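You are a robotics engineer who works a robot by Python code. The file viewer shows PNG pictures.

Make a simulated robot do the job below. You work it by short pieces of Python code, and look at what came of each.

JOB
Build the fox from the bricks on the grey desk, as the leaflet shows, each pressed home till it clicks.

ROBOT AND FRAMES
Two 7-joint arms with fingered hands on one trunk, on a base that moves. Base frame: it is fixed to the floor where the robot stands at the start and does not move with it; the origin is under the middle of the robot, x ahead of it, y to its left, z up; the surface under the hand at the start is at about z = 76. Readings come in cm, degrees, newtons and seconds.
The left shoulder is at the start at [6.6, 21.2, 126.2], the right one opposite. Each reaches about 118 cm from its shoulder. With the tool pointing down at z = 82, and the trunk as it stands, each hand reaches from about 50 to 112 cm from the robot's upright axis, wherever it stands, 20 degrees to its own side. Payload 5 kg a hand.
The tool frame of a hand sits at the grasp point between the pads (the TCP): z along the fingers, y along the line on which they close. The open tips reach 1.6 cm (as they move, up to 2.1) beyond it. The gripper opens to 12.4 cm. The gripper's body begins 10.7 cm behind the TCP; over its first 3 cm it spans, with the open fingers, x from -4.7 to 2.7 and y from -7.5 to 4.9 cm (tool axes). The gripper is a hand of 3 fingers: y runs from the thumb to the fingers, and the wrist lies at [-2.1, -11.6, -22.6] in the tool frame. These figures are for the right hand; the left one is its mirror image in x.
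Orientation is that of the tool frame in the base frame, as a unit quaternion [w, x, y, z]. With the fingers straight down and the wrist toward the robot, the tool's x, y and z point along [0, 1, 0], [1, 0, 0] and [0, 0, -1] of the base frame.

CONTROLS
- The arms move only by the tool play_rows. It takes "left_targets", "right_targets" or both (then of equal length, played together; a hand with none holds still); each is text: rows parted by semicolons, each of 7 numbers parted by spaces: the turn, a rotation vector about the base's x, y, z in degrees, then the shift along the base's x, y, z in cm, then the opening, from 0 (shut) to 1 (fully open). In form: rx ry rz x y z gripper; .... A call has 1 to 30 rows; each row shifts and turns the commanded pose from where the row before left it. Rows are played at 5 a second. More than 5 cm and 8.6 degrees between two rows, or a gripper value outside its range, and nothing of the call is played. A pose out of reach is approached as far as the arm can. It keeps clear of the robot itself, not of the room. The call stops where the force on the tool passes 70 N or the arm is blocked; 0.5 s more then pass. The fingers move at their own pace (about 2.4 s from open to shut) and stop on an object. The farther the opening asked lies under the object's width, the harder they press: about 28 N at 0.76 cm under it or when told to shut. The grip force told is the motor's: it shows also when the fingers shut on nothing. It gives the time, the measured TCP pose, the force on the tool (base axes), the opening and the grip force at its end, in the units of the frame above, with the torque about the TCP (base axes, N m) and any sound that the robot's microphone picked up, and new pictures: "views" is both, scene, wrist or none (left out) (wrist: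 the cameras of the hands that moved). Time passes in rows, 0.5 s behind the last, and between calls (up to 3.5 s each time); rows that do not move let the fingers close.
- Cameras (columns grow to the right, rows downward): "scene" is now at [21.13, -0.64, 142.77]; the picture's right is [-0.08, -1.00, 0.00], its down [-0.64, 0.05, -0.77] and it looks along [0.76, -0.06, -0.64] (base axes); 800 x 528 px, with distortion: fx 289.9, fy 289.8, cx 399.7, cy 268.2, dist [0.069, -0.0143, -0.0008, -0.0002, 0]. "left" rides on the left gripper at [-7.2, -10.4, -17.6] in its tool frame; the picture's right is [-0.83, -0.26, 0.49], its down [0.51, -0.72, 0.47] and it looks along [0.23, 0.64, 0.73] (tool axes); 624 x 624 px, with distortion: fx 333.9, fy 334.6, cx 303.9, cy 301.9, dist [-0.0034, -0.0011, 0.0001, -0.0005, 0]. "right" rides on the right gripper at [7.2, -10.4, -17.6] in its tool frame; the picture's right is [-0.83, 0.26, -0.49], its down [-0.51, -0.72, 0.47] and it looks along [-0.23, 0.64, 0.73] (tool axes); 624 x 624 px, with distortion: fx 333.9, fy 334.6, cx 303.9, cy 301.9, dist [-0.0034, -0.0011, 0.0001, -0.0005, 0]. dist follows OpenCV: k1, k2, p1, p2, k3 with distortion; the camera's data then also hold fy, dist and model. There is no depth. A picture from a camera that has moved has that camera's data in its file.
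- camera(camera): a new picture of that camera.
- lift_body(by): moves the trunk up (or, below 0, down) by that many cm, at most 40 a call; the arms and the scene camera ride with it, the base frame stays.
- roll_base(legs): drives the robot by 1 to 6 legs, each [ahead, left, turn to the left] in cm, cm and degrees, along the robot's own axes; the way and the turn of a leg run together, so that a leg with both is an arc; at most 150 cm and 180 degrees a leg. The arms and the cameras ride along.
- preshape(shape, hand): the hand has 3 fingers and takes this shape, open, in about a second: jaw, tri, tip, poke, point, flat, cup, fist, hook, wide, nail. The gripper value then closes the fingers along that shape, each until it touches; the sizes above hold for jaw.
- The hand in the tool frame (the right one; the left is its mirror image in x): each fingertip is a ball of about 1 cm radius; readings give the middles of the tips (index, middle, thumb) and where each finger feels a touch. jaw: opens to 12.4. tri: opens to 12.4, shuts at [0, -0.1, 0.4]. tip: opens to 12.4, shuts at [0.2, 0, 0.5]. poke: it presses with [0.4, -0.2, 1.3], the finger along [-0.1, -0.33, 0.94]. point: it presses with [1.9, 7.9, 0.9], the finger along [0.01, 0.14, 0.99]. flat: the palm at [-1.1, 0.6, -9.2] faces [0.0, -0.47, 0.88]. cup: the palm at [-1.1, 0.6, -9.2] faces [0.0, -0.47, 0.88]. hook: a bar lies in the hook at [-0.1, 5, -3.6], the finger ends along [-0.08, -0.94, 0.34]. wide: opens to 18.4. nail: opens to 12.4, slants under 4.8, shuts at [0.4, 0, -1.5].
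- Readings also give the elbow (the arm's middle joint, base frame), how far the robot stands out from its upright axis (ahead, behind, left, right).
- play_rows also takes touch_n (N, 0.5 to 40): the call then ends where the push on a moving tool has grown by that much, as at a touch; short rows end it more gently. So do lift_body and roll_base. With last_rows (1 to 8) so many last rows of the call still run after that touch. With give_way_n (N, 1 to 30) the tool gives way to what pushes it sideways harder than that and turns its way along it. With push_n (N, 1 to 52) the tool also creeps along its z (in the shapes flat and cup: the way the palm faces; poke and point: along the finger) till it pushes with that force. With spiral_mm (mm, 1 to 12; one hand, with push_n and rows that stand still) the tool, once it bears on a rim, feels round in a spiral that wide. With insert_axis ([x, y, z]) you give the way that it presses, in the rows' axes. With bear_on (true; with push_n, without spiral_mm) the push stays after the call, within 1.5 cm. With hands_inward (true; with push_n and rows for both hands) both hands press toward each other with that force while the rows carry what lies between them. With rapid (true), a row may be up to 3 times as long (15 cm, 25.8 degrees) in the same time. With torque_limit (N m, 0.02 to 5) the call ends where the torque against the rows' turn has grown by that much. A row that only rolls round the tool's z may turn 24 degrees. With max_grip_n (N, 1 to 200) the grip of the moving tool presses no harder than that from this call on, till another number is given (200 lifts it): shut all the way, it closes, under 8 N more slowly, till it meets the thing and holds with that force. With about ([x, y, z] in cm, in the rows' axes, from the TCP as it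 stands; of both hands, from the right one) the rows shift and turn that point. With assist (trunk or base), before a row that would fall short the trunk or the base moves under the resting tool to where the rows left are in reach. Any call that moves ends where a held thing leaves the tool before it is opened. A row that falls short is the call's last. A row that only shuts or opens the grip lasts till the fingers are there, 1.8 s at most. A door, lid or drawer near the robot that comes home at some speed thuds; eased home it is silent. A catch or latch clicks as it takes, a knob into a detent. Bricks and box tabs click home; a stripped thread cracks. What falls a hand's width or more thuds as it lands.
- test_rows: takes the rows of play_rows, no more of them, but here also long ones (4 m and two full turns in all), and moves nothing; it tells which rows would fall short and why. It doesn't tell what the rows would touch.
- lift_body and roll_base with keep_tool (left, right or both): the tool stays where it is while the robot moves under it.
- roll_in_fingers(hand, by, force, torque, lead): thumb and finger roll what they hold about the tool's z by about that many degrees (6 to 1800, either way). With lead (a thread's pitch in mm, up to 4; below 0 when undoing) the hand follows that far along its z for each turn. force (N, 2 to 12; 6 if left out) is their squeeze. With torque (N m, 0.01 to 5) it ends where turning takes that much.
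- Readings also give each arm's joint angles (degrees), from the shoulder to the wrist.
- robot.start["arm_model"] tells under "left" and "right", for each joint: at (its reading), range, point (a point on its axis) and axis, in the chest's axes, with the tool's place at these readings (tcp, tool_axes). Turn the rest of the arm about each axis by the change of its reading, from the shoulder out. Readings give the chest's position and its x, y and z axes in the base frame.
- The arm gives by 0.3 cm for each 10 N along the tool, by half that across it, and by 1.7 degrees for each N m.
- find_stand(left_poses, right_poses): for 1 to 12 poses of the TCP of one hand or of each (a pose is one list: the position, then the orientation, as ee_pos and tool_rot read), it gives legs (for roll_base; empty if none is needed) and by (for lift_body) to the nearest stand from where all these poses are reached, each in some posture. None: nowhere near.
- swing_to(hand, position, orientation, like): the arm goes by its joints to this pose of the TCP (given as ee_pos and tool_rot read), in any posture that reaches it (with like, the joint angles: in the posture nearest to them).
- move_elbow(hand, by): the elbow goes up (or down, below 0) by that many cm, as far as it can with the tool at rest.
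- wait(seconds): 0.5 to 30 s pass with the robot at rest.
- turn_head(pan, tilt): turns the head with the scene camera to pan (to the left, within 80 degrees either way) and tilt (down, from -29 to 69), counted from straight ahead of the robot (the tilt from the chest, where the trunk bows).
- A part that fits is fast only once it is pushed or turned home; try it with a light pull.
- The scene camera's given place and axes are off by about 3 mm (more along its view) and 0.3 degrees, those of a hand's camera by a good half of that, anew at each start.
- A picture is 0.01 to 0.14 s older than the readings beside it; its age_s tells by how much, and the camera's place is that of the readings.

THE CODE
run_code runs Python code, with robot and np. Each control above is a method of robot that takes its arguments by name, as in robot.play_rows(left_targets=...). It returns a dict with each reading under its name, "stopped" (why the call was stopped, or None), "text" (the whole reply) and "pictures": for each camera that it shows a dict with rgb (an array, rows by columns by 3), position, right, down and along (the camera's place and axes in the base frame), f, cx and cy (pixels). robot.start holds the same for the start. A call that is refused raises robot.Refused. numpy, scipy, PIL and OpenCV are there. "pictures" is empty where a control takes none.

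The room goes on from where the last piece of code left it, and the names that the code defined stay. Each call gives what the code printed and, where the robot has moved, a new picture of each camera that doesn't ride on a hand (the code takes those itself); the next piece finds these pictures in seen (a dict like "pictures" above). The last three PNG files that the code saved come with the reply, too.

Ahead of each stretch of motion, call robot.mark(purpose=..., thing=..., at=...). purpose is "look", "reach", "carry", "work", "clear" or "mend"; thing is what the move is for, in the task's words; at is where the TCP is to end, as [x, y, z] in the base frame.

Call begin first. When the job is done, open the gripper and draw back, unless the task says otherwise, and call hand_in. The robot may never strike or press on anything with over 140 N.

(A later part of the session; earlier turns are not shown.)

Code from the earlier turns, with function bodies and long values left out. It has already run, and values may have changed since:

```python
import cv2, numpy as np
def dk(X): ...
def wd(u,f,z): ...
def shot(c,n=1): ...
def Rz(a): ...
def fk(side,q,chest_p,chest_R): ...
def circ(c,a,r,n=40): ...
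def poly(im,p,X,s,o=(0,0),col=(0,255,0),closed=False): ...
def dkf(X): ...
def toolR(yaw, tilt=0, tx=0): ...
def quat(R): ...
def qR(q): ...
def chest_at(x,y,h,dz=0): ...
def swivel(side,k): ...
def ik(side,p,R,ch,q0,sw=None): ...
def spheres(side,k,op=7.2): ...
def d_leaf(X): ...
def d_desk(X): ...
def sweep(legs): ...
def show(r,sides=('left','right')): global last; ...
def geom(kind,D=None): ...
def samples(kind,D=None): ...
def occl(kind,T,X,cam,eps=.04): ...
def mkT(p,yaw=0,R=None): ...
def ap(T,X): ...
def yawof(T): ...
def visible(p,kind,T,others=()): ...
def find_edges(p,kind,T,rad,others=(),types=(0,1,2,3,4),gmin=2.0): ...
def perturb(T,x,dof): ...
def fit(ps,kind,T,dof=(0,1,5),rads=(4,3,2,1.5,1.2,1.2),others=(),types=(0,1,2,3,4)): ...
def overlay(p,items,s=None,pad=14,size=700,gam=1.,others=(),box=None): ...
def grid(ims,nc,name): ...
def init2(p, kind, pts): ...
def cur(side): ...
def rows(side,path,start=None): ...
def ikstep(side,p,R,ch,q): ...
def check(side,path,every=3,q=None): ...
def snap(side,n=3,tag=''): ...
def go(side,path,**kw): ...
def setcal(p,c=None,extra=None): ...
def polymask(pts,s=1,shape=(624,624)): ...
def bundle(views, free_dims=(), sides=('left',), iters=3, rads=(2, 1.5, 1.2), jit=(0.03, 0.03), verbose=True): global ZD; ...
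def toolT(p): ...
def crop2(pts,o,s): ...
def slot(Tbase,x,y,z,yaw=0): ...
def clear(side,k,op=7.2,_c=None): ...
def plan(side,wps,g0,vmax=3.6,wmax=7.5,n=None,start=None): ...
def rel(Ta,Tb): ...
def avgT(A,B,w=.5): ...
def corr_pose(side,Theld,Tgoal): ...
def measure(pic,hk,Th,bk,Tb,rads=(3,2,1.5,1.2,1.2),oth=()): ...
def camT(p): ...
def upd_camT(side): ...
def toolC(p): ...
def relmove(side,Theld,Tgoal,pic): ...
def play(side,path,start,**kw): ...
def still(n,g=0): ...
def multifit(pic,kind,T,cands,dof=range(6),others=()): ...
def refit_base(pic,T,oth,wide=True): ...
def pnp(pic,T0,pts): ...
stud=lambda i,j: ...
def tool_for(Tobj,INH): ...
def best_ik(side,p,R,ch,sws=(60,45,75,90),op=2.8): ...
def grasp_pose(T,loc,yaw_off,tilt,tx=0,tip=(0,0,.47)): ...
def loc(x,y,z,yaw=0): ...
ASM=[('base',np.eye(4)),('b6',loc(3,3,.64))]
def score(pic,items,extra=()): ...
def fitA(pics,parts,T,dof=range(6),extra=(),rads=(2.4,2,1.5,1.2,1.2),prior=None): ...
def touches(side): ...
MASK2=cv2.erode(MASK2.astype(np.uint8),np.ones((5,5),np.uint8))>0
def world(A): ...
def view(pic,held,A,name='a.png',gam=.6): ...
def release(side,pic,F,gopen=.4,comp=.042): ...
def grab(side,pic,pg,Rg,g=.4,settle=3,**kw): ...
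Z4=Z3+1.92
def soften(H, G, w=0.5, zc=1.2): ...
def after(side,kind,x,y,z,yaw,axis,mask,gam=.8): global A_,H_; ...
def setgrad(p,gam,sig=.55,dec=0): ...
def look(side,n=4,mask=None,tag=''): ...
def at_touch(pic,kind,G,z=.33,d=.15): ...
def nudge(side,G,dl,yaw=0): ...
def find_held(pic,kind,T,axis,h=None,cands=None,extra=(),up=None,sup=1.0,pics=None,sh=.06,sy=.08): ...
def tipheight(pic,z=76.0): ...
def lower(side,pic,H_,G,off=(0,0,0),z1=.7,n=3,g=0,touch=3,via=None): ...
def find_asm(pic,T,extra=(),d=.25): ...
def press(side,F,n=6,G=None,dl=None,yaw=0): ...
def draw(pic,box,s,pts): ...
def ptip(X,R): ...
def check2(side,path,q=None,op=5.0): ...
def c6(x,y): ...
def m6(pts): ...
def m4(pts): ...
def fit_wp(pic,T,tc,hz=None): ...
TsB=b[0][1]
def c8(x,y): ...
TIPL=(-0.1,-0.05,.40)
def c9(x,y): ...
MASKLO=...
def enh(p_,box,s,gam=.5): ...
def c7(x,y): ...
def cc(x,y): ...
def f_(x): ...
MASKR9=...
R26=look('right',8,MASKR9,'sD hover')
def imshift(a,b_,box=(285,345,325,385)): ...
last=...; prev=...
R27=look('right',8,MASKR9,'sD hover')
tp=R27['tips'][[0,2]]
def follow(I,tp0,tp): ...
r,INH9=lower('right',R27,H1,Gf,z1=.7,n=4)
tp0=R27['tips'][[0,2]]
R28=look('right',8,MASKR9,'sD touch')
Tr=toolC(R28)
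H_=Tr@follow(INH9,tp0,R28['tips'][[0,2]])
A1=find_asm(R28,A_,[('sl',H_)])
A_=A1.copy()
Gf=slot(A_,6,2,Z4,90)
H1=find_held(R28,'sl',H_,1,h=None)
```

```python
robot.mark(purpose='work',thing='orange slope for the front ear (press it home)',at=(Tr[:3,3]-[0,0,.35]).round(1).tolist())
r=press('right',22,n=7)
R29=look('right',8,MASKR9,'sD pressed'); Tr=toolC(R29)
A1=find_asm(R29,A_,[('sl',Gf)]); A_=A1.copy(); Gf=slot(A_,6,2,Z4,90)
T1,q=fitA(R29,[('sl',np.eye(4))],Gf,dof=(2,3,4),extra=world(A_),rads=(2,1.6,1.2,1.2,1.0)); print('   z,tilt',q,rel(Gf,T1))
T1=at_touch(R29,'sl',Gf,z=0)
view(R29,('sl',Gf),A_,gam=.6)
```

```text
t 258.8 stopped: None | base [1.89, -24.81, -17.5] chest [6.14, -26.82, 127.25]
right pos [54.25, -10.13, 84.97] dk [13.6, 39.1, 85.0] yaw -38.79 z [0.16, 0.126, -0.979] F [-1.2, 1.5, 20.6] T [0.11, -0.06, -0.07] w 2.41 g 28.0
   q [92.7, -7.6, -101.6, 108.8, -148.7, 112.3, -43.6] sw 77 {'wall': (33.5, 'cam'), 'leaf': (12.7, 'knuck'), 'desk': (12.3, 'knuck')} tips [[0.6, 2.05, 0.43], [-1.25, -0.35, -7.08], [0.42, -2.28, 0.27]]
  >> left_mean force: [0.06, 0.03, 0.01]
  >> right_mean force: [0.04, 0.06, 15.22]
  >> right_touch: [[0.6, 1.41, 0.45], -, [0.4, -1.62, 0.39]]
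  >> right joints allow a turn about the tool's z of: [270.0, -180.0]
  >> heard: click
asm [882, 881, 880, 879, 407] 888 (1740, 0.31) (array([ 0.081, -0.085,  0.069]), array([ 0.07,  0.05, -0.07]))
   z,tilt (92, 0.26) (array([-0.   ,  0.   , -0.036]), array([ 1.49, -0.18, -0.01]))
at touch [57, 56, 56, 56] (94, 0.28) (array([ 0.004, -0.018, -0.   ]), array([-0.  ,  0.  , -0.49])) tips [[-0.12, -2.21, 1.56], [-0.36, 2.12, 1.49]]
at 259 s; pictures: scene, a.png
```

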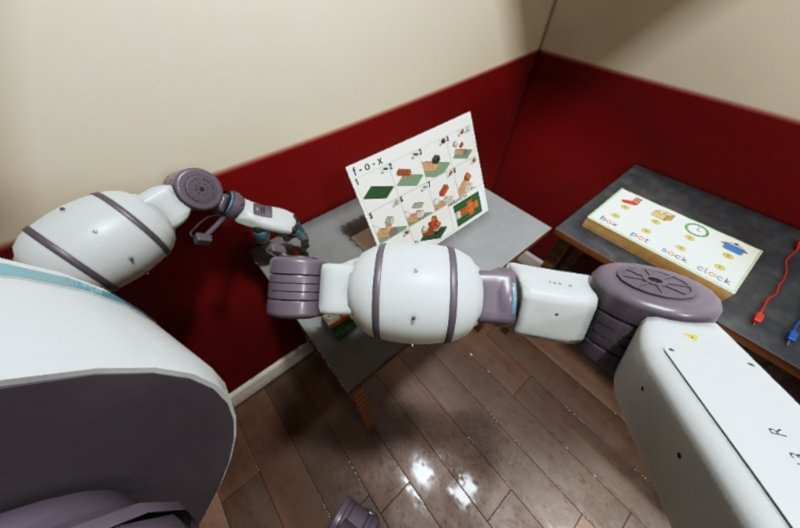

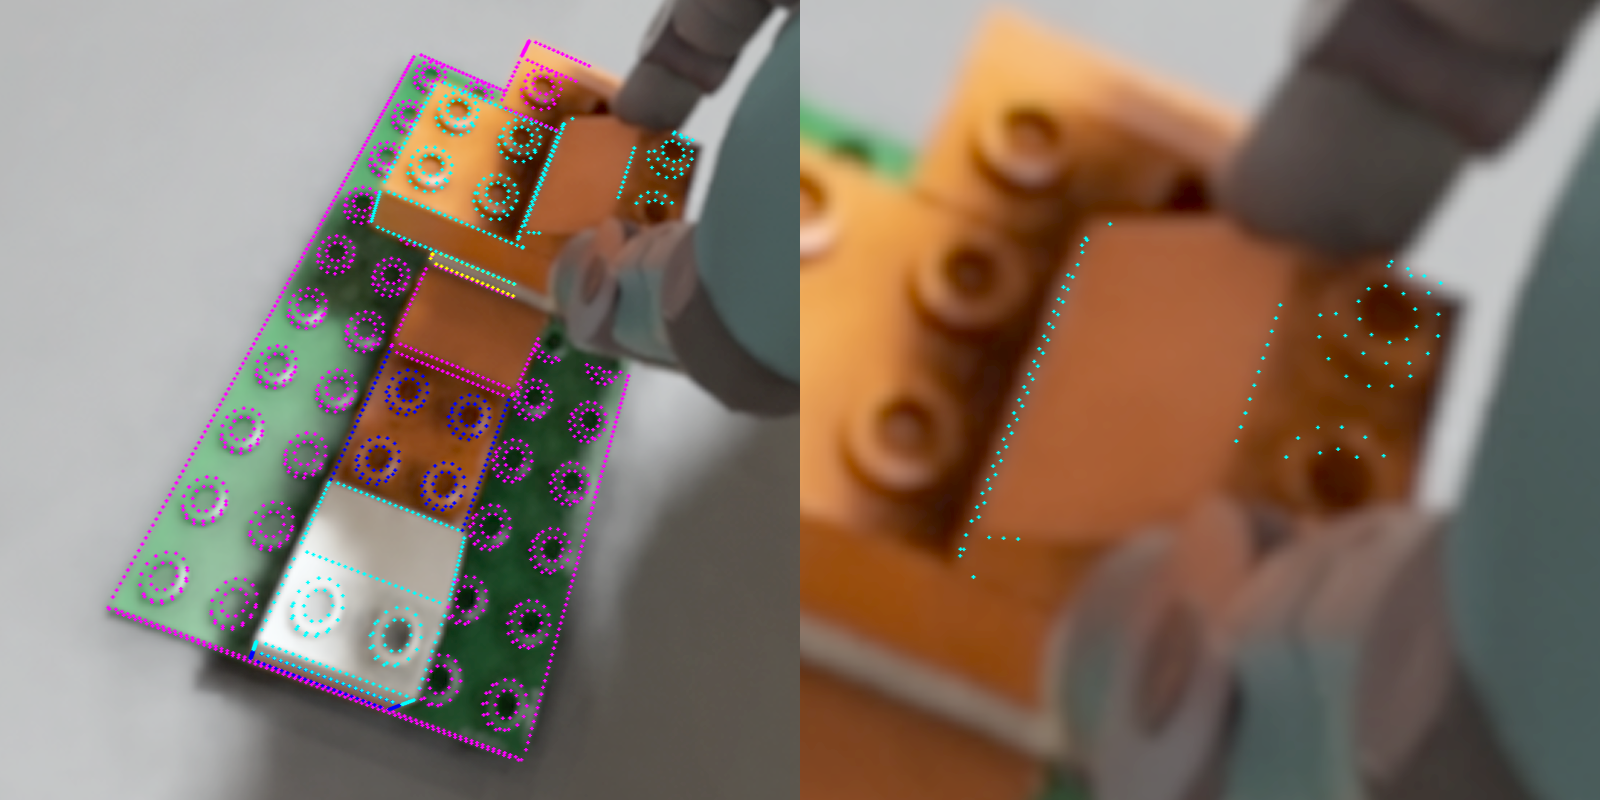

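```python
ASM.append(('sl',loc(6,2,Z4,90)))
st,pre,s1=release('right',R29,20.6,gopen=.4,comp=.056)
up=s1[0]+[0,0,3.0]
path=pre+[pre[-1]]+plan('right',[(up,s1[1],.4),(wd(22,44,90),toolR(-25,14),.5),(wd(38,50,92),toolR(0,10),.7)],.4,start=s1)
q_=check('right',path,every=3)
print(robot.test_rows(right_targets=rows('right',path,st))['text'])
print([dk(p_[0])[0].tolist() for p_ in path[:10]])
```

```text
0 [13.7, 39.2, 84.4] err 0.0 sw 77 [92.0, -7.0, -102.0, 108.0, -149.0, 112.0, -44.0] {'wall': (33.5, 'cam'), 'leaf': (12.3, 'knuck'), 'desk': (11.7, 'knuck')}
   3 [13.7, 39.2, 85.0] err 0.0 sw 77 [93.0, -8.0, -102.0, 109.0, -149.0, 112.0, -44.0] {'wall': (33.5, 'cam'), 'leaf': (12.3, 'knuck'), 'desk': (12.3, 'knuck')}
   6 [15.8, 40.5, 89.1] err 0.0 sw 79 [97.0, -3.0, -98.0, 114.0, -147.0, 109.0, -49.0] {'wall': (36.2, 'cam'), 'leaf': (13.9, 'knuck'), 'desk': (16.3, 'knuck')}
   9 [25.7, 45.7, 90.6] err 0.0 sw 85 [102.0, 14.0, -98.0, 119.0, -145.0, 88.0, -66.0] {'wall': (43.5, 'knuck'), 'leaf': (17.3, 'knuck'), 'desk': (17.6, 'knuck')}
   12 [34.9, 49.1, 91.8] err 0.0 sw 91 [107.0, 25.0, -98.0, 116.0, -139.0, 69.0, -88.0] {'wall': (45.3, 'knuck'), 'leaf': (19.5, 'knuck'), 'desk': (18.9, 'knuck')}
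   14 [38.0, 50.0, 92.0] err 0.0 sw 92 [109.0, 27.0, -99.0, 113.0, -135.0, 63.0, -96.0] {'wall': (45.7, 'knuck'), 'leaf': (20.0, 'knuck'), 'desk': (19.2, 'knuck')}
  worst {'wall': (33.5, 'cam', 0), 'leaf': (12.3, 'knuck', 0), 'desk': (11.7, 'knuck', 0)} rows 15
every row is in reach
right fingertips at the last pose, as now bent (base frame): [[69.9, -32.5, 91.8], [67.6, -35.5, 99.0], [65.5, -32.7, 91.9]]
[[13.7, 39.2, 84.4], [13.7, 39.2, 85.0], [13.7, 39.2, 85.0], [13.7, 39.2, 85.0], [13.7, 39.2, 86.2], [13.8, 39.2, 88.2], [15.8, 40.5, 89.1], [19.4, 42.6, 89.6], [22.7, 44.3, 90.1], [25.7, 45.7, 90.6]]
at 259 s; pictures: scene
```

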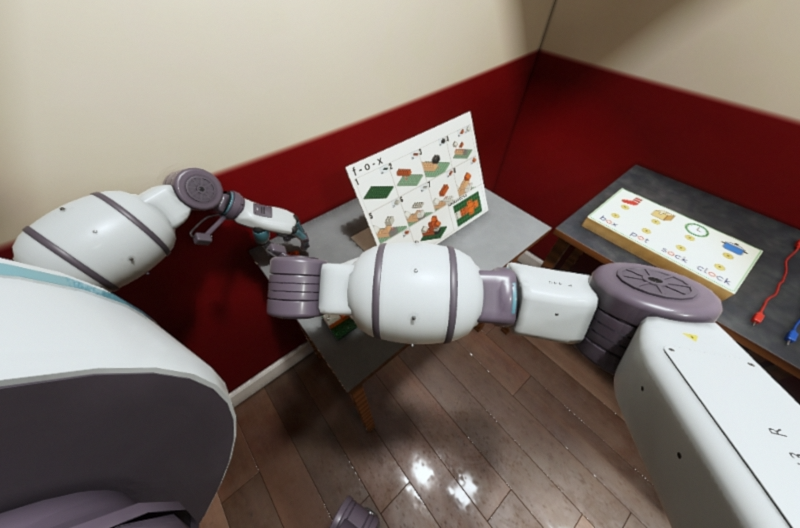

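```python
up=s1[0]+[0,0,3.6]
path=pre+[pre[-1],(s1[0]+[0,0,1.3],s1[1],.4),(s1[0]+[0,0,2.8],s1[1],.4)]+plan('right',[(up+[0,0,.4],s1[1],.4),(wd(22,44,90.5),toolR(-25,14),.5),(wd(38,50,92),toolR(0,10),.8)],.4,start=(s1[0]+[0,0,2.8],s1[1]))
robot.mark(purpose='clear',thing='orange slope for the front ear',at=path[-1][0].round(1).tolist())
r=play('right',path,st)
L64=look('left',8,MASKLO,'hover sB'); Tl=toolC(L64)
b=multifit(L64,'sl',TsB,[np.r_[a,bb_,0,0,0,0] for a in(0,.2,-.2) for bb_ in(0,.2,-.2)],dof=(0,1,5)); print([(round(x[0],1),rel(TsB,x[1]),x[2]) for x in b[:3]])
TsB1=b[0][1]
b2=multifit(L64,'sl',TsB1,[np.zeros(6)],dof=(0,1,2,5)); print(round(b2[0][0],1),rel(TsB1,b2[0][1]),b2[0][2])
print('tips',ap(np.linalg.inv(TsB1)@Tl,L64['tips'][[0,2]]).round(2))
Sx=shot('scene',6)
grid([overlay(L64,[('sl',TsB1)],gam=.7,size=800,pad=30),cv2.resize(Sx['rgb'][255:355,305:405],(800,800),interpolation=cv2.INTER_CUBIC)],2,'a.png')
```

```text
t 263.5 stopped: None | base [1.89, -24.81, -17.5] chest [6.26, -26.66, 127.32]
right pos [67.98, -33.14, 92.16] dk [38.1, 49.9, 92.2] yaw -0.23 z [-0.002, 0.166, -0.986] F [0.9, -0.6, 0.6] T [-0.01, 0.0, 0.0] w 9.62 g 0.1
   q [114.3, 25.8, -104.7, 112.8, -133.5, 59.7, -92.2] sw 99 {'wall': (45.4, 'knuck'), 'leaf': (19.8, 'knuck'), 'desk': (19.5, 'knuck')} tips [[-0.05, 5.82, 0.5], [-1.2, -0.35, -5.74], [0.08, -5.91, 0.4]]
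  >> right joints allow a turn about the tool's z of: [300.0, -40.0]
[(114.0, (array([-0.102,  0.148,  0.   ]), array([0.  , 0.  , 0.33])), (168, 0.35)), (113.8, (array([-0.102,  0.148,  0.   ]), array([0.  , 0.  , 0.34])), (168, 0.35)), (113.5, (array([-0.102,  0.148,  0.   ]), array([0.  , 0.  , 0.31])), (168, 0.34))]
117.9 (array([-0.042,  0.052, -0.092]), array([ 0.  ,  0.  , -0.14])) (169, 0.31)
tips [[-0.1   3.44  4.25]
 [-0.1  -3.5   4.09]]
at 263 s; pictures: scene, a.png
```

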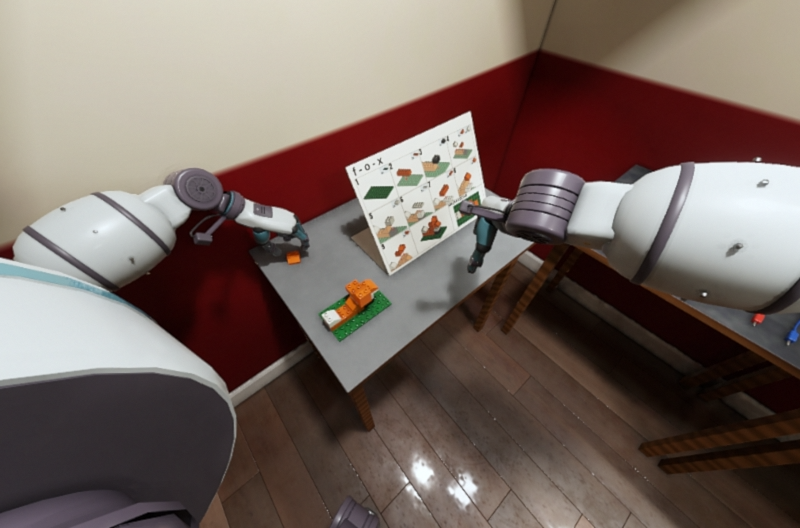

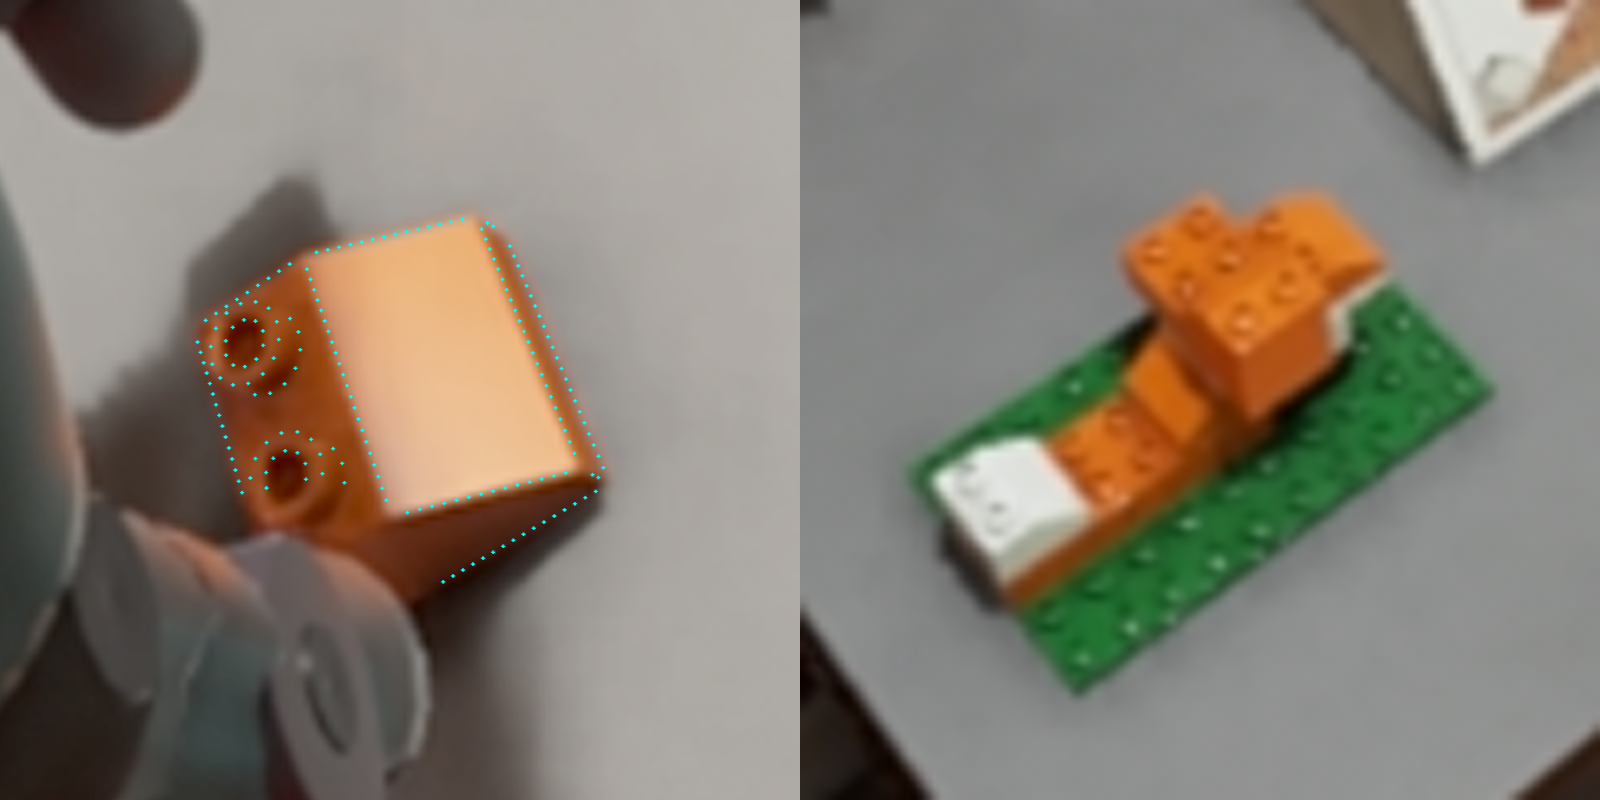

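```python
TsB1[2,3]=75.96
pgB,RgB=grasp_pose(TsB1,(-.33,0,1.5),90,8,-2,TIPL)
print(check2('left',[(pgB,RgB,0)],op=3.5)[1])
robot.mark(purpose='reach',thing='orange slope for the back ear',at=pgB.round(1).tolist())
r=grab('left',L64,pgB,RgB,g=.4)
L65=look('left',8,MASK2,'grip sB'); Tl=toolC(L65)
b=multifit(L65,'sl',TsB1,[np.r_[a,bb_,0,0,0,c_] for a in(0,.15,-.15) for bb_ in(0,.15,-.15) for c_ in(0,4,-4)],dof=(0,1,5)); print([(round(x[0],1),rel(TsB1,x[1]),x[2]) for x in b[:3]])
Tg=b[0][1]; print('tips',ap(np.linalg.inv(Tg)@Tl,L65['tips'][[0,2]]).round(2))
grid([overlay(L65,[('sl',Tg)],gam=.7,size=800,pad=30)],1,'a.png')
INH10=np.linalg.inv(Tl)@Tg; ch=(last['chest position'],last['chest axes'])
Gb=slot(A_,6,4,Z4,-90); pt,Rt=tool_for(Gb,INH10); ph,Rh=tool_for(Gb@mkT([-.6,0,1.3]),INH10); st=(Tl[:3,3],Tl[:3,:3])
path=plan('left',[(st[0]+[0,0,3]+(wd(0,.3,0)-wd(0,0,0)),st[1],0),(wd(11.5,25,86),toolR(-47,8,-2),0),(ph,Rh,0)],0,start=st)
q_=check('left',path+[(pt,Rt,0)],every=3)
print(robot.test_rows(left_targets=rows('left',path+[(pt,Rt,0)],st))['text'])
```

```text
{'wall': (2.2, 'wrist', 0), 'leaf': (16.9, 'knuck', 0), 'desk': (5.4, 'knuck', 0)}
t 266.7 stopped: None | base [1.89, -24.81, -17.5] chest [6.26, -26.68, 127.32]
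left pos [65.85, 15.41, 77.85] dk [8.3, 11.5, 77.8] yaw -60.87 z [0.138, 0.038, -0.99] F [0.2, 0.1, 1.5] T [0.03, 0.0, 0.02] w 2.28 g 28.4
   q [-7.8, 54.7, 28.2, 105.8, 85.3, -57.9, -55.7] sw 72 {'wall': (2.0, 'wrist'), 'leaf': (17.1, 'hand'), 'desk': (5.4, 'knuck')} tips [[-0.19, 1.95, 0.5], [1.26, -0.44, -6.88], [-0.28, -2.59, 0.42]]
  >> left_mean force: [0.04, 0.12, 0.94]
  >> left_touch: [[-0.22, 1.31, 0.5], -, [-0.2, -1.86, 0.4]]
  >> right_mean force: [0.1, 0.1, 0.02]
  >> left joints allow a turn about the tool's z of: [150.0, -320.0]
[(86.4, (array([ 0.208, -0.154,  0.   ]), array([0.  , 0.  , 3.54])), (135, 0.32)), (85.7, (array([ 0.202, -0.147,  0.   ]), array([0. , 0. , 3.3])), (120, 0.39)), (85.4, (array([ 0.207, -0.155,  0.   ]), array([0.  , 0.  , 3.56])), (135, 0.33))]
tips [[-0.41  2.21  1.34]
 [-0.61 -2.33  1.25]]
   0 [8.3, 11.6, 78.9] err 0.0 sw 72 [-8.0, 55.0, 29.0, 107.0, 85.0, -58.0, -55.0] {'wall': (2.1, 'wrist'), 'leaf': (16.8, 'hand'), 'desk': (6.4, 'knuck')}
   3 [9.5, 17.1, 84.4] err 0.0 sw 71 [-12.0, 55.0, 33.0, 119.0, 76.0, -59.0, -35.0] {'wall': (9.0, 'wrist'), 'leaf': (11.8, 'knuck'), 'desk': (11.8, 'knuck')}
   6 [12.2, 27.6, 86.1] err 0.0 sw 68 [-8.0, 54.0, 25.0, 134.0, 55.0, -61.0, -7.0] {'wall': (16.9, 'elbow'), 'leaf': (7.5, 'knuck'), 'desk': (13.6, 'knuck')}
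   9 [14.1, 33.9, 86.3] err 0.0 sw 64 [-1.0, 53.0, 14.0, 140.0, 43.0, -66.0, 6.0] {'wall': (17.0, 'elbow'), 'leaf': (8.6, 'knuck'), 'desk': (13.8, 'knuck')}
   10 [14.1, 34.5, 85.0] err 0.0 sw 64 [-1.0, 52.0, 12.0, 139.0, 41.0, -66.0, 6.0] {'wall': (17.6, 'elbow'), 'leaf': (8.5, 'knuck'), 'desk': (12.5, 'knuck')}
  worst {'wall': (2.1, 'wrist', 0), 'leaf': (7.5, 'knuck', 6), 'desk': (6.4, 'knuck', 0)} rows 11
every row is in reach
left fingertips at the last pose, as now bent (base frame): [[58.6, -8.2, 84.6], [57.0, -6.1, 92.1], [55.2, -5.2, 84.5]]
at 267 s; pictures: scene, a.png
```

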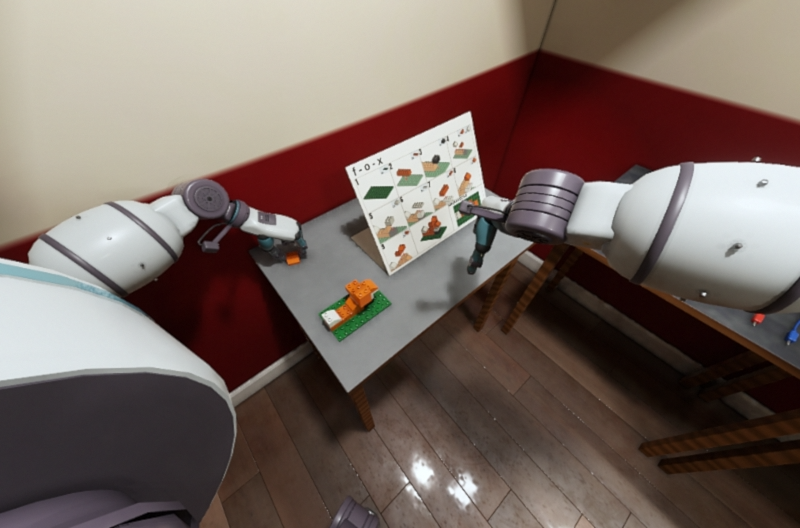

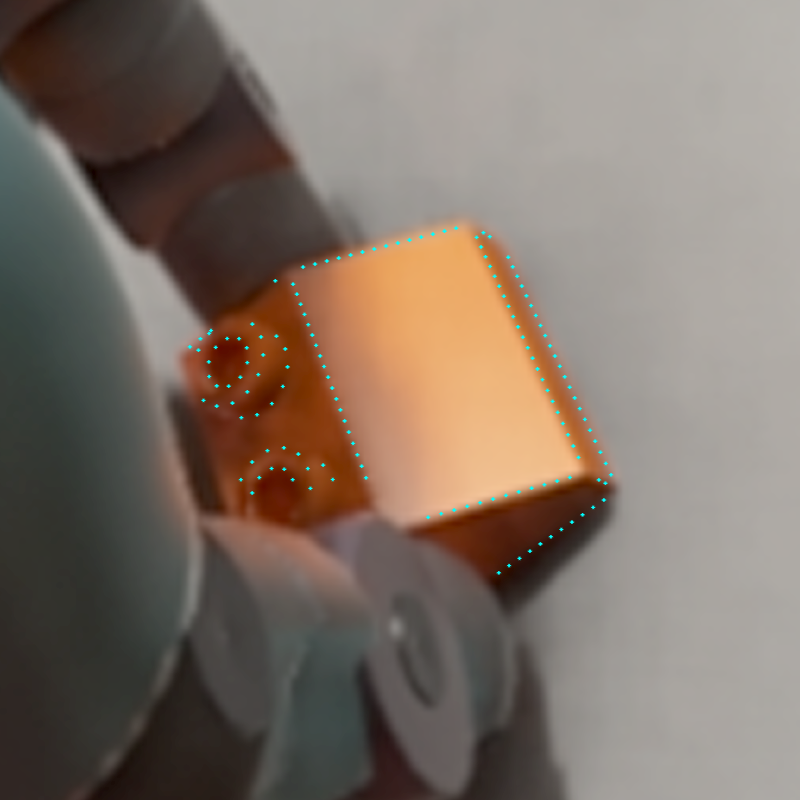

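```python
path=plan('left',[(st[0]+[0,0,3]+(wd(0,.3,0)-wd(0,0,0)),st[1],0),(wd(11.5,24,86),toolR(-47,8,-2),0),(wd(13.8,31.5,86.8),Rh,0),(ph,Rh,0)],0,start=st,vmax=3.2)
print(len(path),check2('left',path,op=2.6)[1:3])
robot.mark(purpose='carry',thing='orange slope for the back ear',at=pt.round(1).tolist())
r=play('left',path,st)
tp0=L65['tips'][[0,2]]
L66=look('left',8,MASK2,'sB over site'); Tl=toolC(L66); H_=Tl@follow(INH10,tp0,L66['tips'][[0,2]])
A1=find_asm(L66,A_,[('sl',H_)]); A_=A1.copy(); Gb=slot(A_,6,4,Z4,-90)
H1=find_held(L66,'sl',H_,1,h=None,extra=world(A_)); print('rel to goal',rel(Gb,H1),'pred',rel(Gb,H_))
view(L66,('sl',H1),A_,gam=.7)
```

```text
11 ({'wall': (2.1, 'wrist', 0), 'leaf': (7.0, 'knuck', 7), 'desk': (6.2, 'knuck', 0)}, np.float64(0.01))
t 269.4 stopped: None | base [1.89, -24.81, -17.5] chest [6.27, -26.67, 127.32]
left pos [57.64, -6.55, 86.42] dk [14.3, 34.2, 86.4] yaw -42.47 z [0.123, 0.078, -0.989] F [-0.5, 0.5, 0.1] T [-0.08, -0.02, -0.01] w 2.24 g 27.9
   q [0.0, 52.1, 13.4, 139.7, 43.4, -67.2, 5.4] sw 63 {'wall': (17.2, 'elbow'), 'leaf': (8.8, 'knuck'), 'desk': (14.0, 'knuck')} tips [[-0.19, 1.95, 0.5], [1.35, -0.32, -7.06], [-0.2, -2.63, 0.37]]
  >> left_touch: [[-0.33, 1.36, 0.55], -, [-0.09, -1.79, 0.35]]
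  >> left joints allow a turn about the tool's z of: [230.0, -20.0]
asm [1110, 623, 513, 513, 348] 1134 (2245, 0.34) (array([-0.134, -0.049, -0.164]), array([-0.09,  0.21,  3.33]))
held [89, 89, 89, 89] (132, 0.25) (array([ 0.029, -0.026,  0.051]), array([ 0.48, -0.55, -1.29])) tips [[-0.47, 2.23, 1.28], [-0.57, -2.35, 1.27]]
rel to goal (array([-0.332,  0.332,  1.614]), array([ 0.57, -0.51, -5.75])) pred (array([-0.359,  0.361,  1.563]), array([ 0.12,  0.06, -4.46]))
at 269 s; pictures: scene, a.png
```

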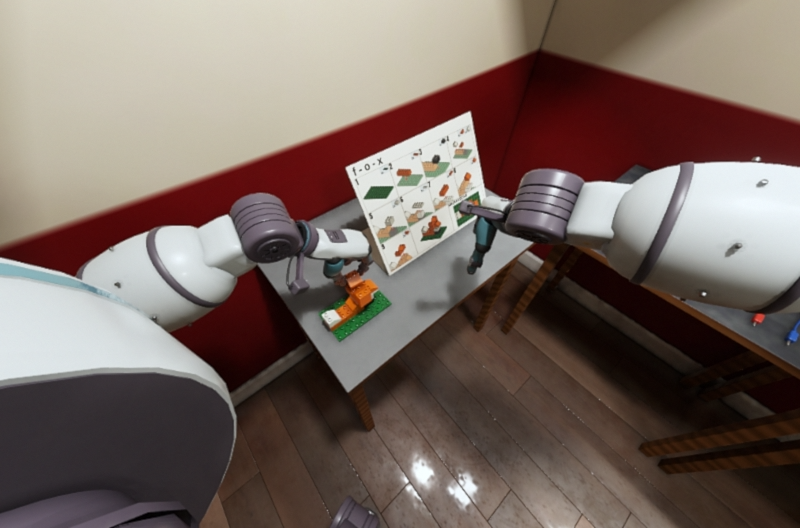

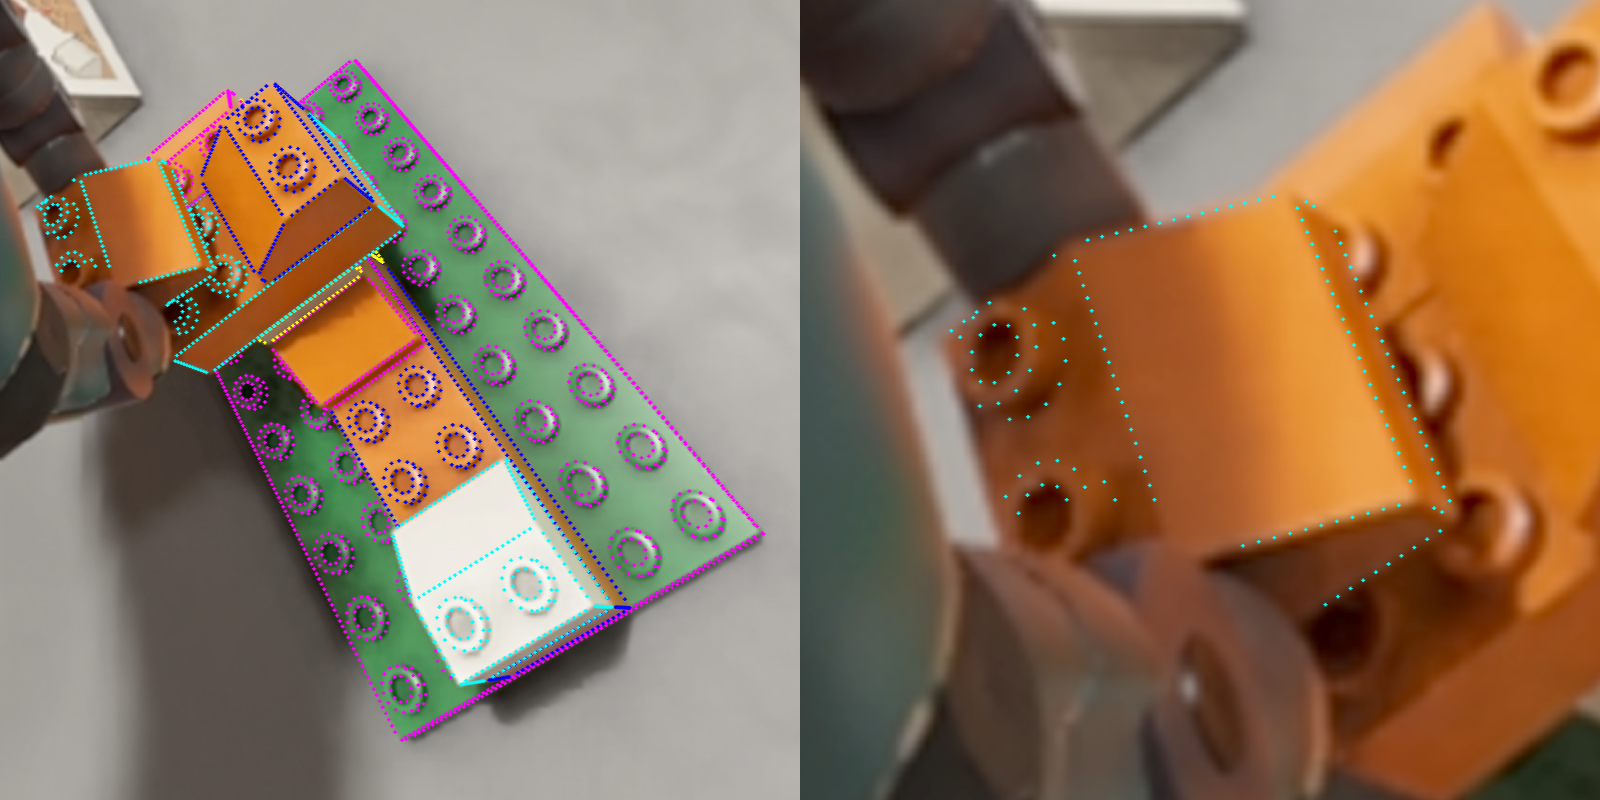

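```python
I_=np.linalg.inv(Tl)@H1; p_,R_2=tool_for(Gb,I_); print(check2('left',[(p_+[0,0,1],R_2,0),(p_,R_2,0)],op=2.6)[0].round(1))
r,INH10=lower('left',L66,H1,Gb,off=Gb[:3,:3]@[-.03,0,0],via=Gb[:3,:3]@[-.15,0,1.1],n=4)
tp0=L66['tips'][[0,2]]
L67=look('left',8,MASK2,'sB touch'); Tl=toolC(L67); H_=Tl@follow(INH10,tp0,L67['tips'][[0,2]])
A1=find_asm(L67,A_,[('sl',H_)]); A_=A1.copy(); Gb=slot(A_,6,4,Z4,-90)
H1=find_held(L67,'sl',H_,1,h=None,extra=world(A_)); print('rel to goal',rel(Gb,H1),'pred',rel(Gb,H_))
T1=at_touch(L67,'sl',Gb,z=.36)
view(L67,('sl',H1),A_,gam=.7)
```

```text
[  0.4  49.1  10.5 140.3  35.7 -69.8  10.5]
t 271.6 stopped: stopped in row 8 (left hand): the force on the tool changed by as much as was asked; the commanded pose now lies on the row's line, as far along as the tool got | base [1.89, -24.81, -17.5] chest [6.25, -26.68, 127.32]
left pos [57.14, -6.45, 85.21] dk [13.8, 34.4, 85.2] yaw -37.07 z [0.108, 0.105, -0.989] F [-0.1, 0.2, 0.8] T [-0.03, 0.02, 0.0] w 2.21 g 27.6
   q [0.6, 49.7, 11.2, 140.5, 36.9, -70.4, 10.5] sw 61 {'wall': (18.6, 'elbow'), 'leaf': (8.6, 'knuck'), 'desk': (12.8, 'knuck')} tips [[-0.33, 2.06, 0.48], [1.35, -0.32, -7.06], [0.08, -2.49, 0.34]]
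  >> left_touch: [[-0.2, 1.46, 0.49], -, [0.01, -1.75, 0.38]]
  >> left joints allow a turn about the tool's z of: [230.0, -20.0]
  >> stopped in row 8 (left hand): the force on the tool changed by as much as was asked; the commanded pose now lies on the row's line, as far along as the tool got
asm [1085, 1085, 930, 930, 660] 1116 (2266, 0.34) (array([-0.076, -0.135, -0.004]), array([-0.24,  0.01,  0.08]))
held [76, 75, 75, 75] (115, 0.23) (array([-0.13 ,  0.147, -0.137]), array([0.1 , 0.11, 0.81])) tips [[-0.32, 2.21, 1.43], [-0.48, -2.36, 1.44]]
rel to goal (array([-0.329, -0.007,  0.354]), array([-0.96,  0.51, -4.64])) pred (array([-0.213, -0.163,  0.492]), array([-1.07,  0.4 , -5.45]))
at touch [75, 74, 38, 37] (115, 0.26) (array([-0.314,  0.011,  0.36 ]), array([ 0.  ,  0.  , -4.97])) tips [[-0.34, 2.21, 1.39], [-0.46, -2.35, 1.48]]
at 272 s; pictures: scene, a.png
```

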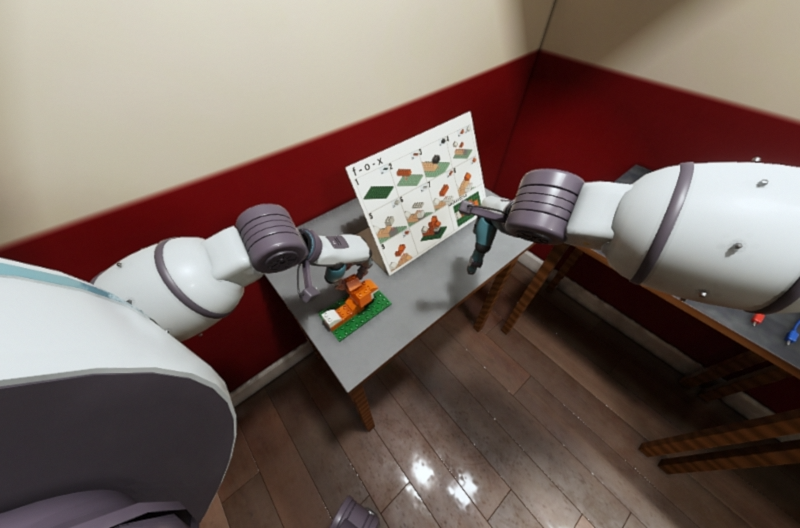

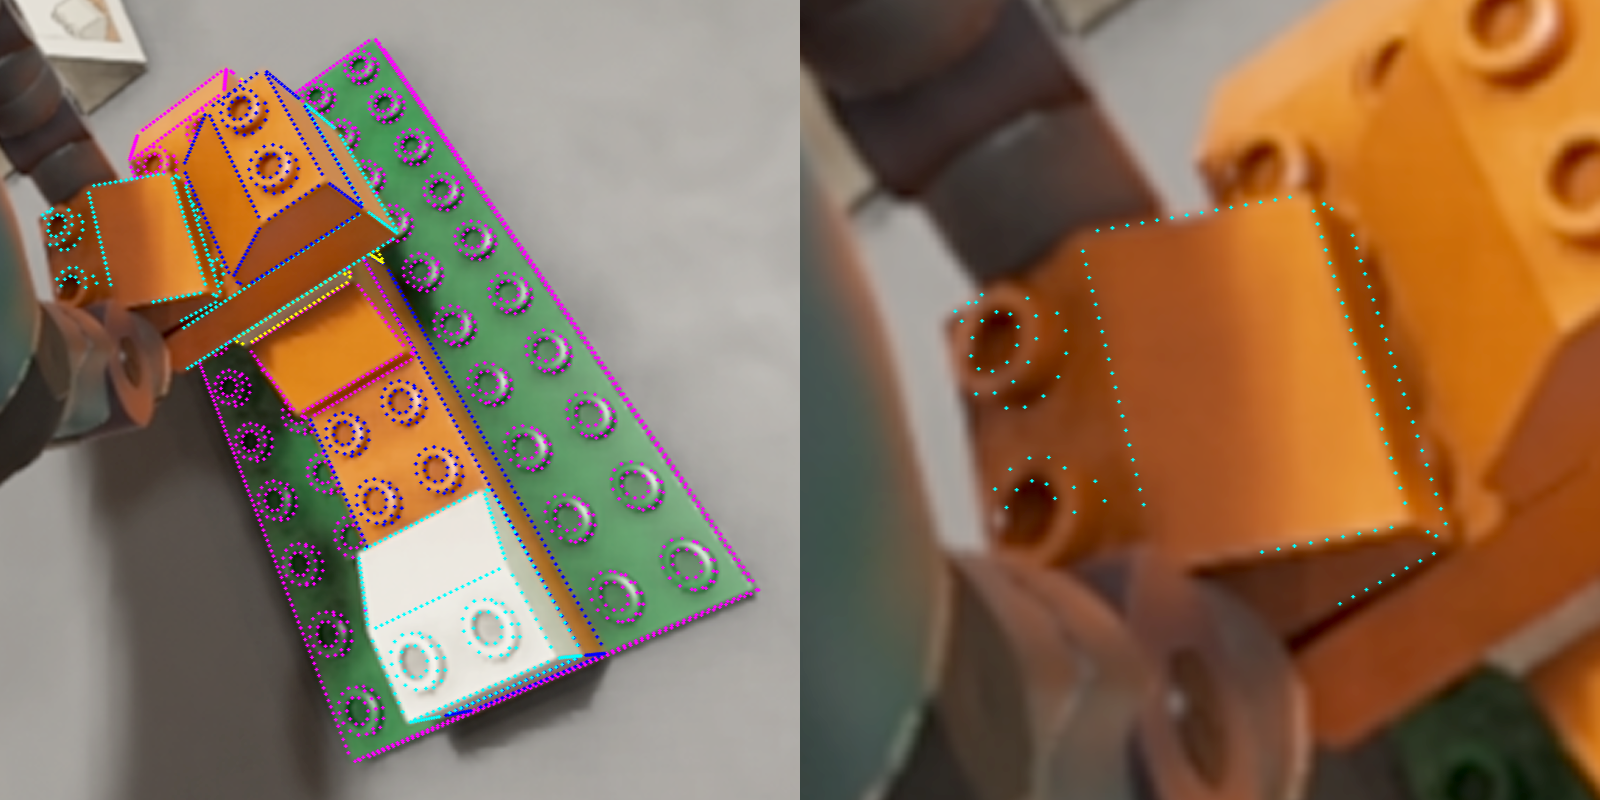

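```python
INH10=np.linalg.inv(Tl)@H1; tp0=L67['tips'][[0,2]]
d=Gb[:3,:3]@[.28,-.04,0]
r=robot.play_rows(left_targets=f'0 0 0 0 0 0.18 0; 0 0 2.3 {d[0]/2:.3f} {d[1]/2:.3f} 0 0; 0 0 2.3 {d[0]/2:.3f} {d[1]/2:.3f} 0 0; 0 0 0 0 0 -0.09 0; 0 0 0 0 0 -0.09 0'); show(r,['left'])
L68=look('left',8,MASK2,'sB touch'); Tl=toolC(L68); H_=Tl@follow(INH10,tp0,L68['tips'][[0,2]])
A1=find_asm(L68,A_,[('sl',H_)]); A_=A1.copy(); Gb=slot(A_,6,4,Z4,-90)
H1=find_held(L68,'sl',H_,1,h=None,extra=world(A_)); print('rel to goal',rel(Gb,H1),'pred',rel(Gb,H_))
T1=at_touch(L68,'sl',Gb,z=.33)
view(L68,('sl',H1),A_,gam=.7)
```

```text
t 272.7 stopped: None | base [1.89, -24.81, -17.5] chest [6.27, -26.67, 127.32]
left pos [57.11, -6.49, 85.37] dk [13.8, 34.4, 85.4] yaw -32.32 z [0.107, 0.116, -0.988] F [0.1, 0.1, 0.6] T [0.0, 0.01, -0.01] w 2.24 g 28.2
   q [1.7, 47.6, 9.7, 141.6, 32.0, -73.5, 14.7] sw 59 {'wall': (19.7, 'elbow'), 'leaf': (8.7, 'knuck'), 'desk': (12.7, 'knuck')} tips [[-0.43, 1.92, 0.53], [1.35, -0.32, -7.06], [0.04, -2.56, 0.32]]
  >> left_touch: [[-0.28, 1.47, 0.45], -, [0.03, -1.86, 0.41]]
  >> left joints allow a turn about the tool's z of: [240.0, -10.0]
asm [1086, 1084, 1081, 1079, 531] 1085 (2211, 0.33) (array([0.182, 0.032, 0.005]), array([ 0.02, -0.1 , -0.05]))
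held [68, 68, 68, 68] (109, 0.28) (array([ 0.06 , -0.092,  0.1  ]), array([-0.76, -0.  ,  1.02])) tips [[-0.34, 2.16, 1.31], [-0.57, -2.35, 1.33]]
rel to goal (array([-0.017, -0.061,  0.441]), array([-1.56,  0.73,  0.32])) pred (array([-0.077,  0.031,  0.34 ]), array([-0.81,  0.73, -0.7 ]))
at touch [68, 67, 67, 67] (106, 0.28) (array([-0.053,  0.038,  0.33 ]), array([ 0.  , -0.  , -0.43])) tips [[-0.32, 2.09, 1.36], [-0.48, -2.42, 1.51]]
at 273 s; pictures: scene, a.png
```

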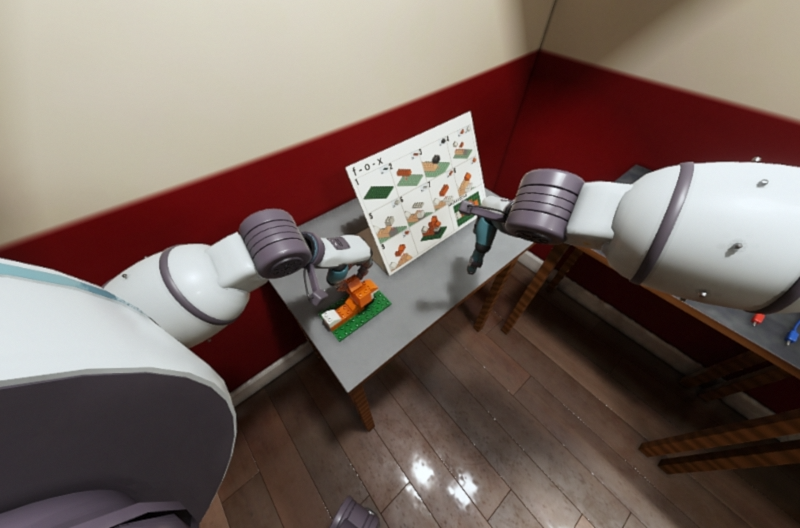

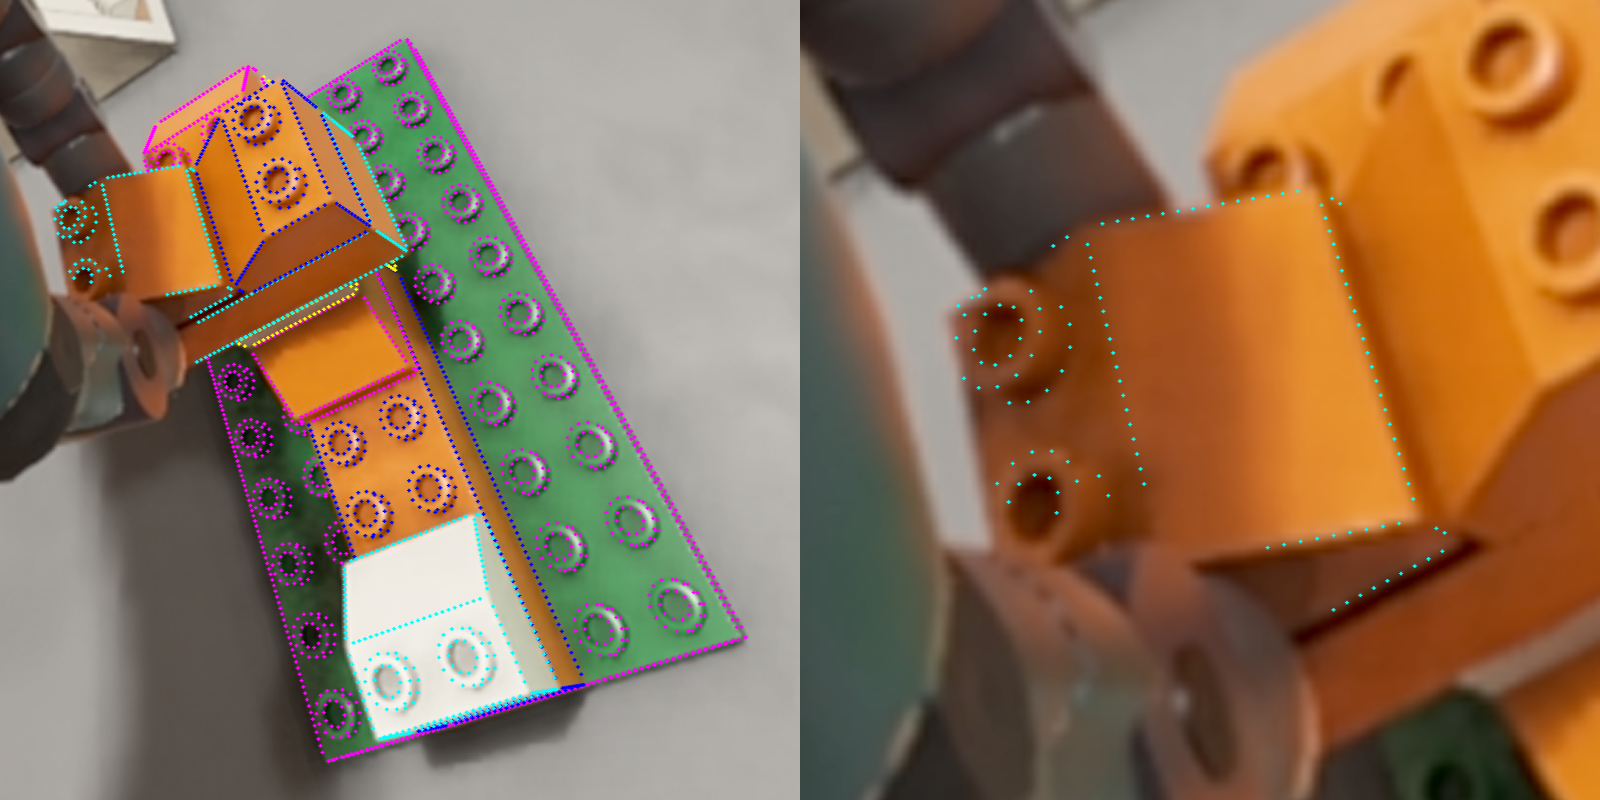

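```python
robot.mark(purpose='work',thing='orange slope for the back ear (press it home)',at=(Tl[:3,3]-[0,0,.4]).round(1).tolist())
r=press('left',18,n=8)
L69=look('left',8,MASK2,'sB pressed'); Tl=toolC(L69)
A1=find_asm(L69,A_,[('sl',Gb)]); A_=A1.copy(); Gb=slot(A_,6,4,Z4,-90)
T1,q=fitA(L69,[('sl',np.eye(4))],Gb,dof=(2,3,4),extra=world(A_),rads=(2,1.6,1.2,1.2,1.0)); print('   z,tilt',q,rel(Gb,T1))
T1=at_touch(L69,'sl',Gb,z=0)
view(L69,('sl',Gb),A_,gam=.7)
```

```text
t 274.6 stopped: None | base [1.89, -24.81, -17.5] chest [6.26, -26.7, 127.27]
left pos [57.18, -6.48, 84.7] dk [13.9, 34.4, 84.7] yaw -31.53 z [0.113, 0.116, -0.987] F [2.0, 1.2, 15.4] T [-0.14, -0.09, 0.42] w 2.38 g 27.7
   q [1.4, 47.0, 9.4, 141.2, 30.6, -72.7, 14.9] sw 58 {'wall': (20.1, 'elbow'), 'leaf': (8.3, 'knuck'), 'desk': (12.2, 'knuck')} tips [[-1.33, 1.79, 0.51], [1.35, -0.32, -7.06], [-0.18, -2.56, 0.28]]
  >> left_mean force: [0.09, 1.96, 13.83]
  >> left_touch: [[-1.18, 1.35, 0.58], -, [-0.32, -1.84, 0.31]]
  >> right_mean force: [-0.1, -0.19, 0.04]
  >> left joints allow a turn about the tool's z of: [240.0, -140.0]
  >> heard: click
asm [374, 306, 281, 244, 241] 644 (1697, 0.39) (array([-0.373, -0.211,  0.139]), array([-0.2 ,  0.44, -3.54]))
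   z,tilt (105, 0.3) (array([-0.   ,  0.001, -0.136]), array([-6.14, -2.59,  0.02]))
at touch [57, 57, 57, 56] (114, 0.33) (array([0.064, 0.012, 0.001]), array([-0.01,  0.02, -3.39])) tips [[-0.26, 2.25, 1.02], [-0.54, -2.24, 1.23]]
at 275 s; pictures: scene, a.png
```

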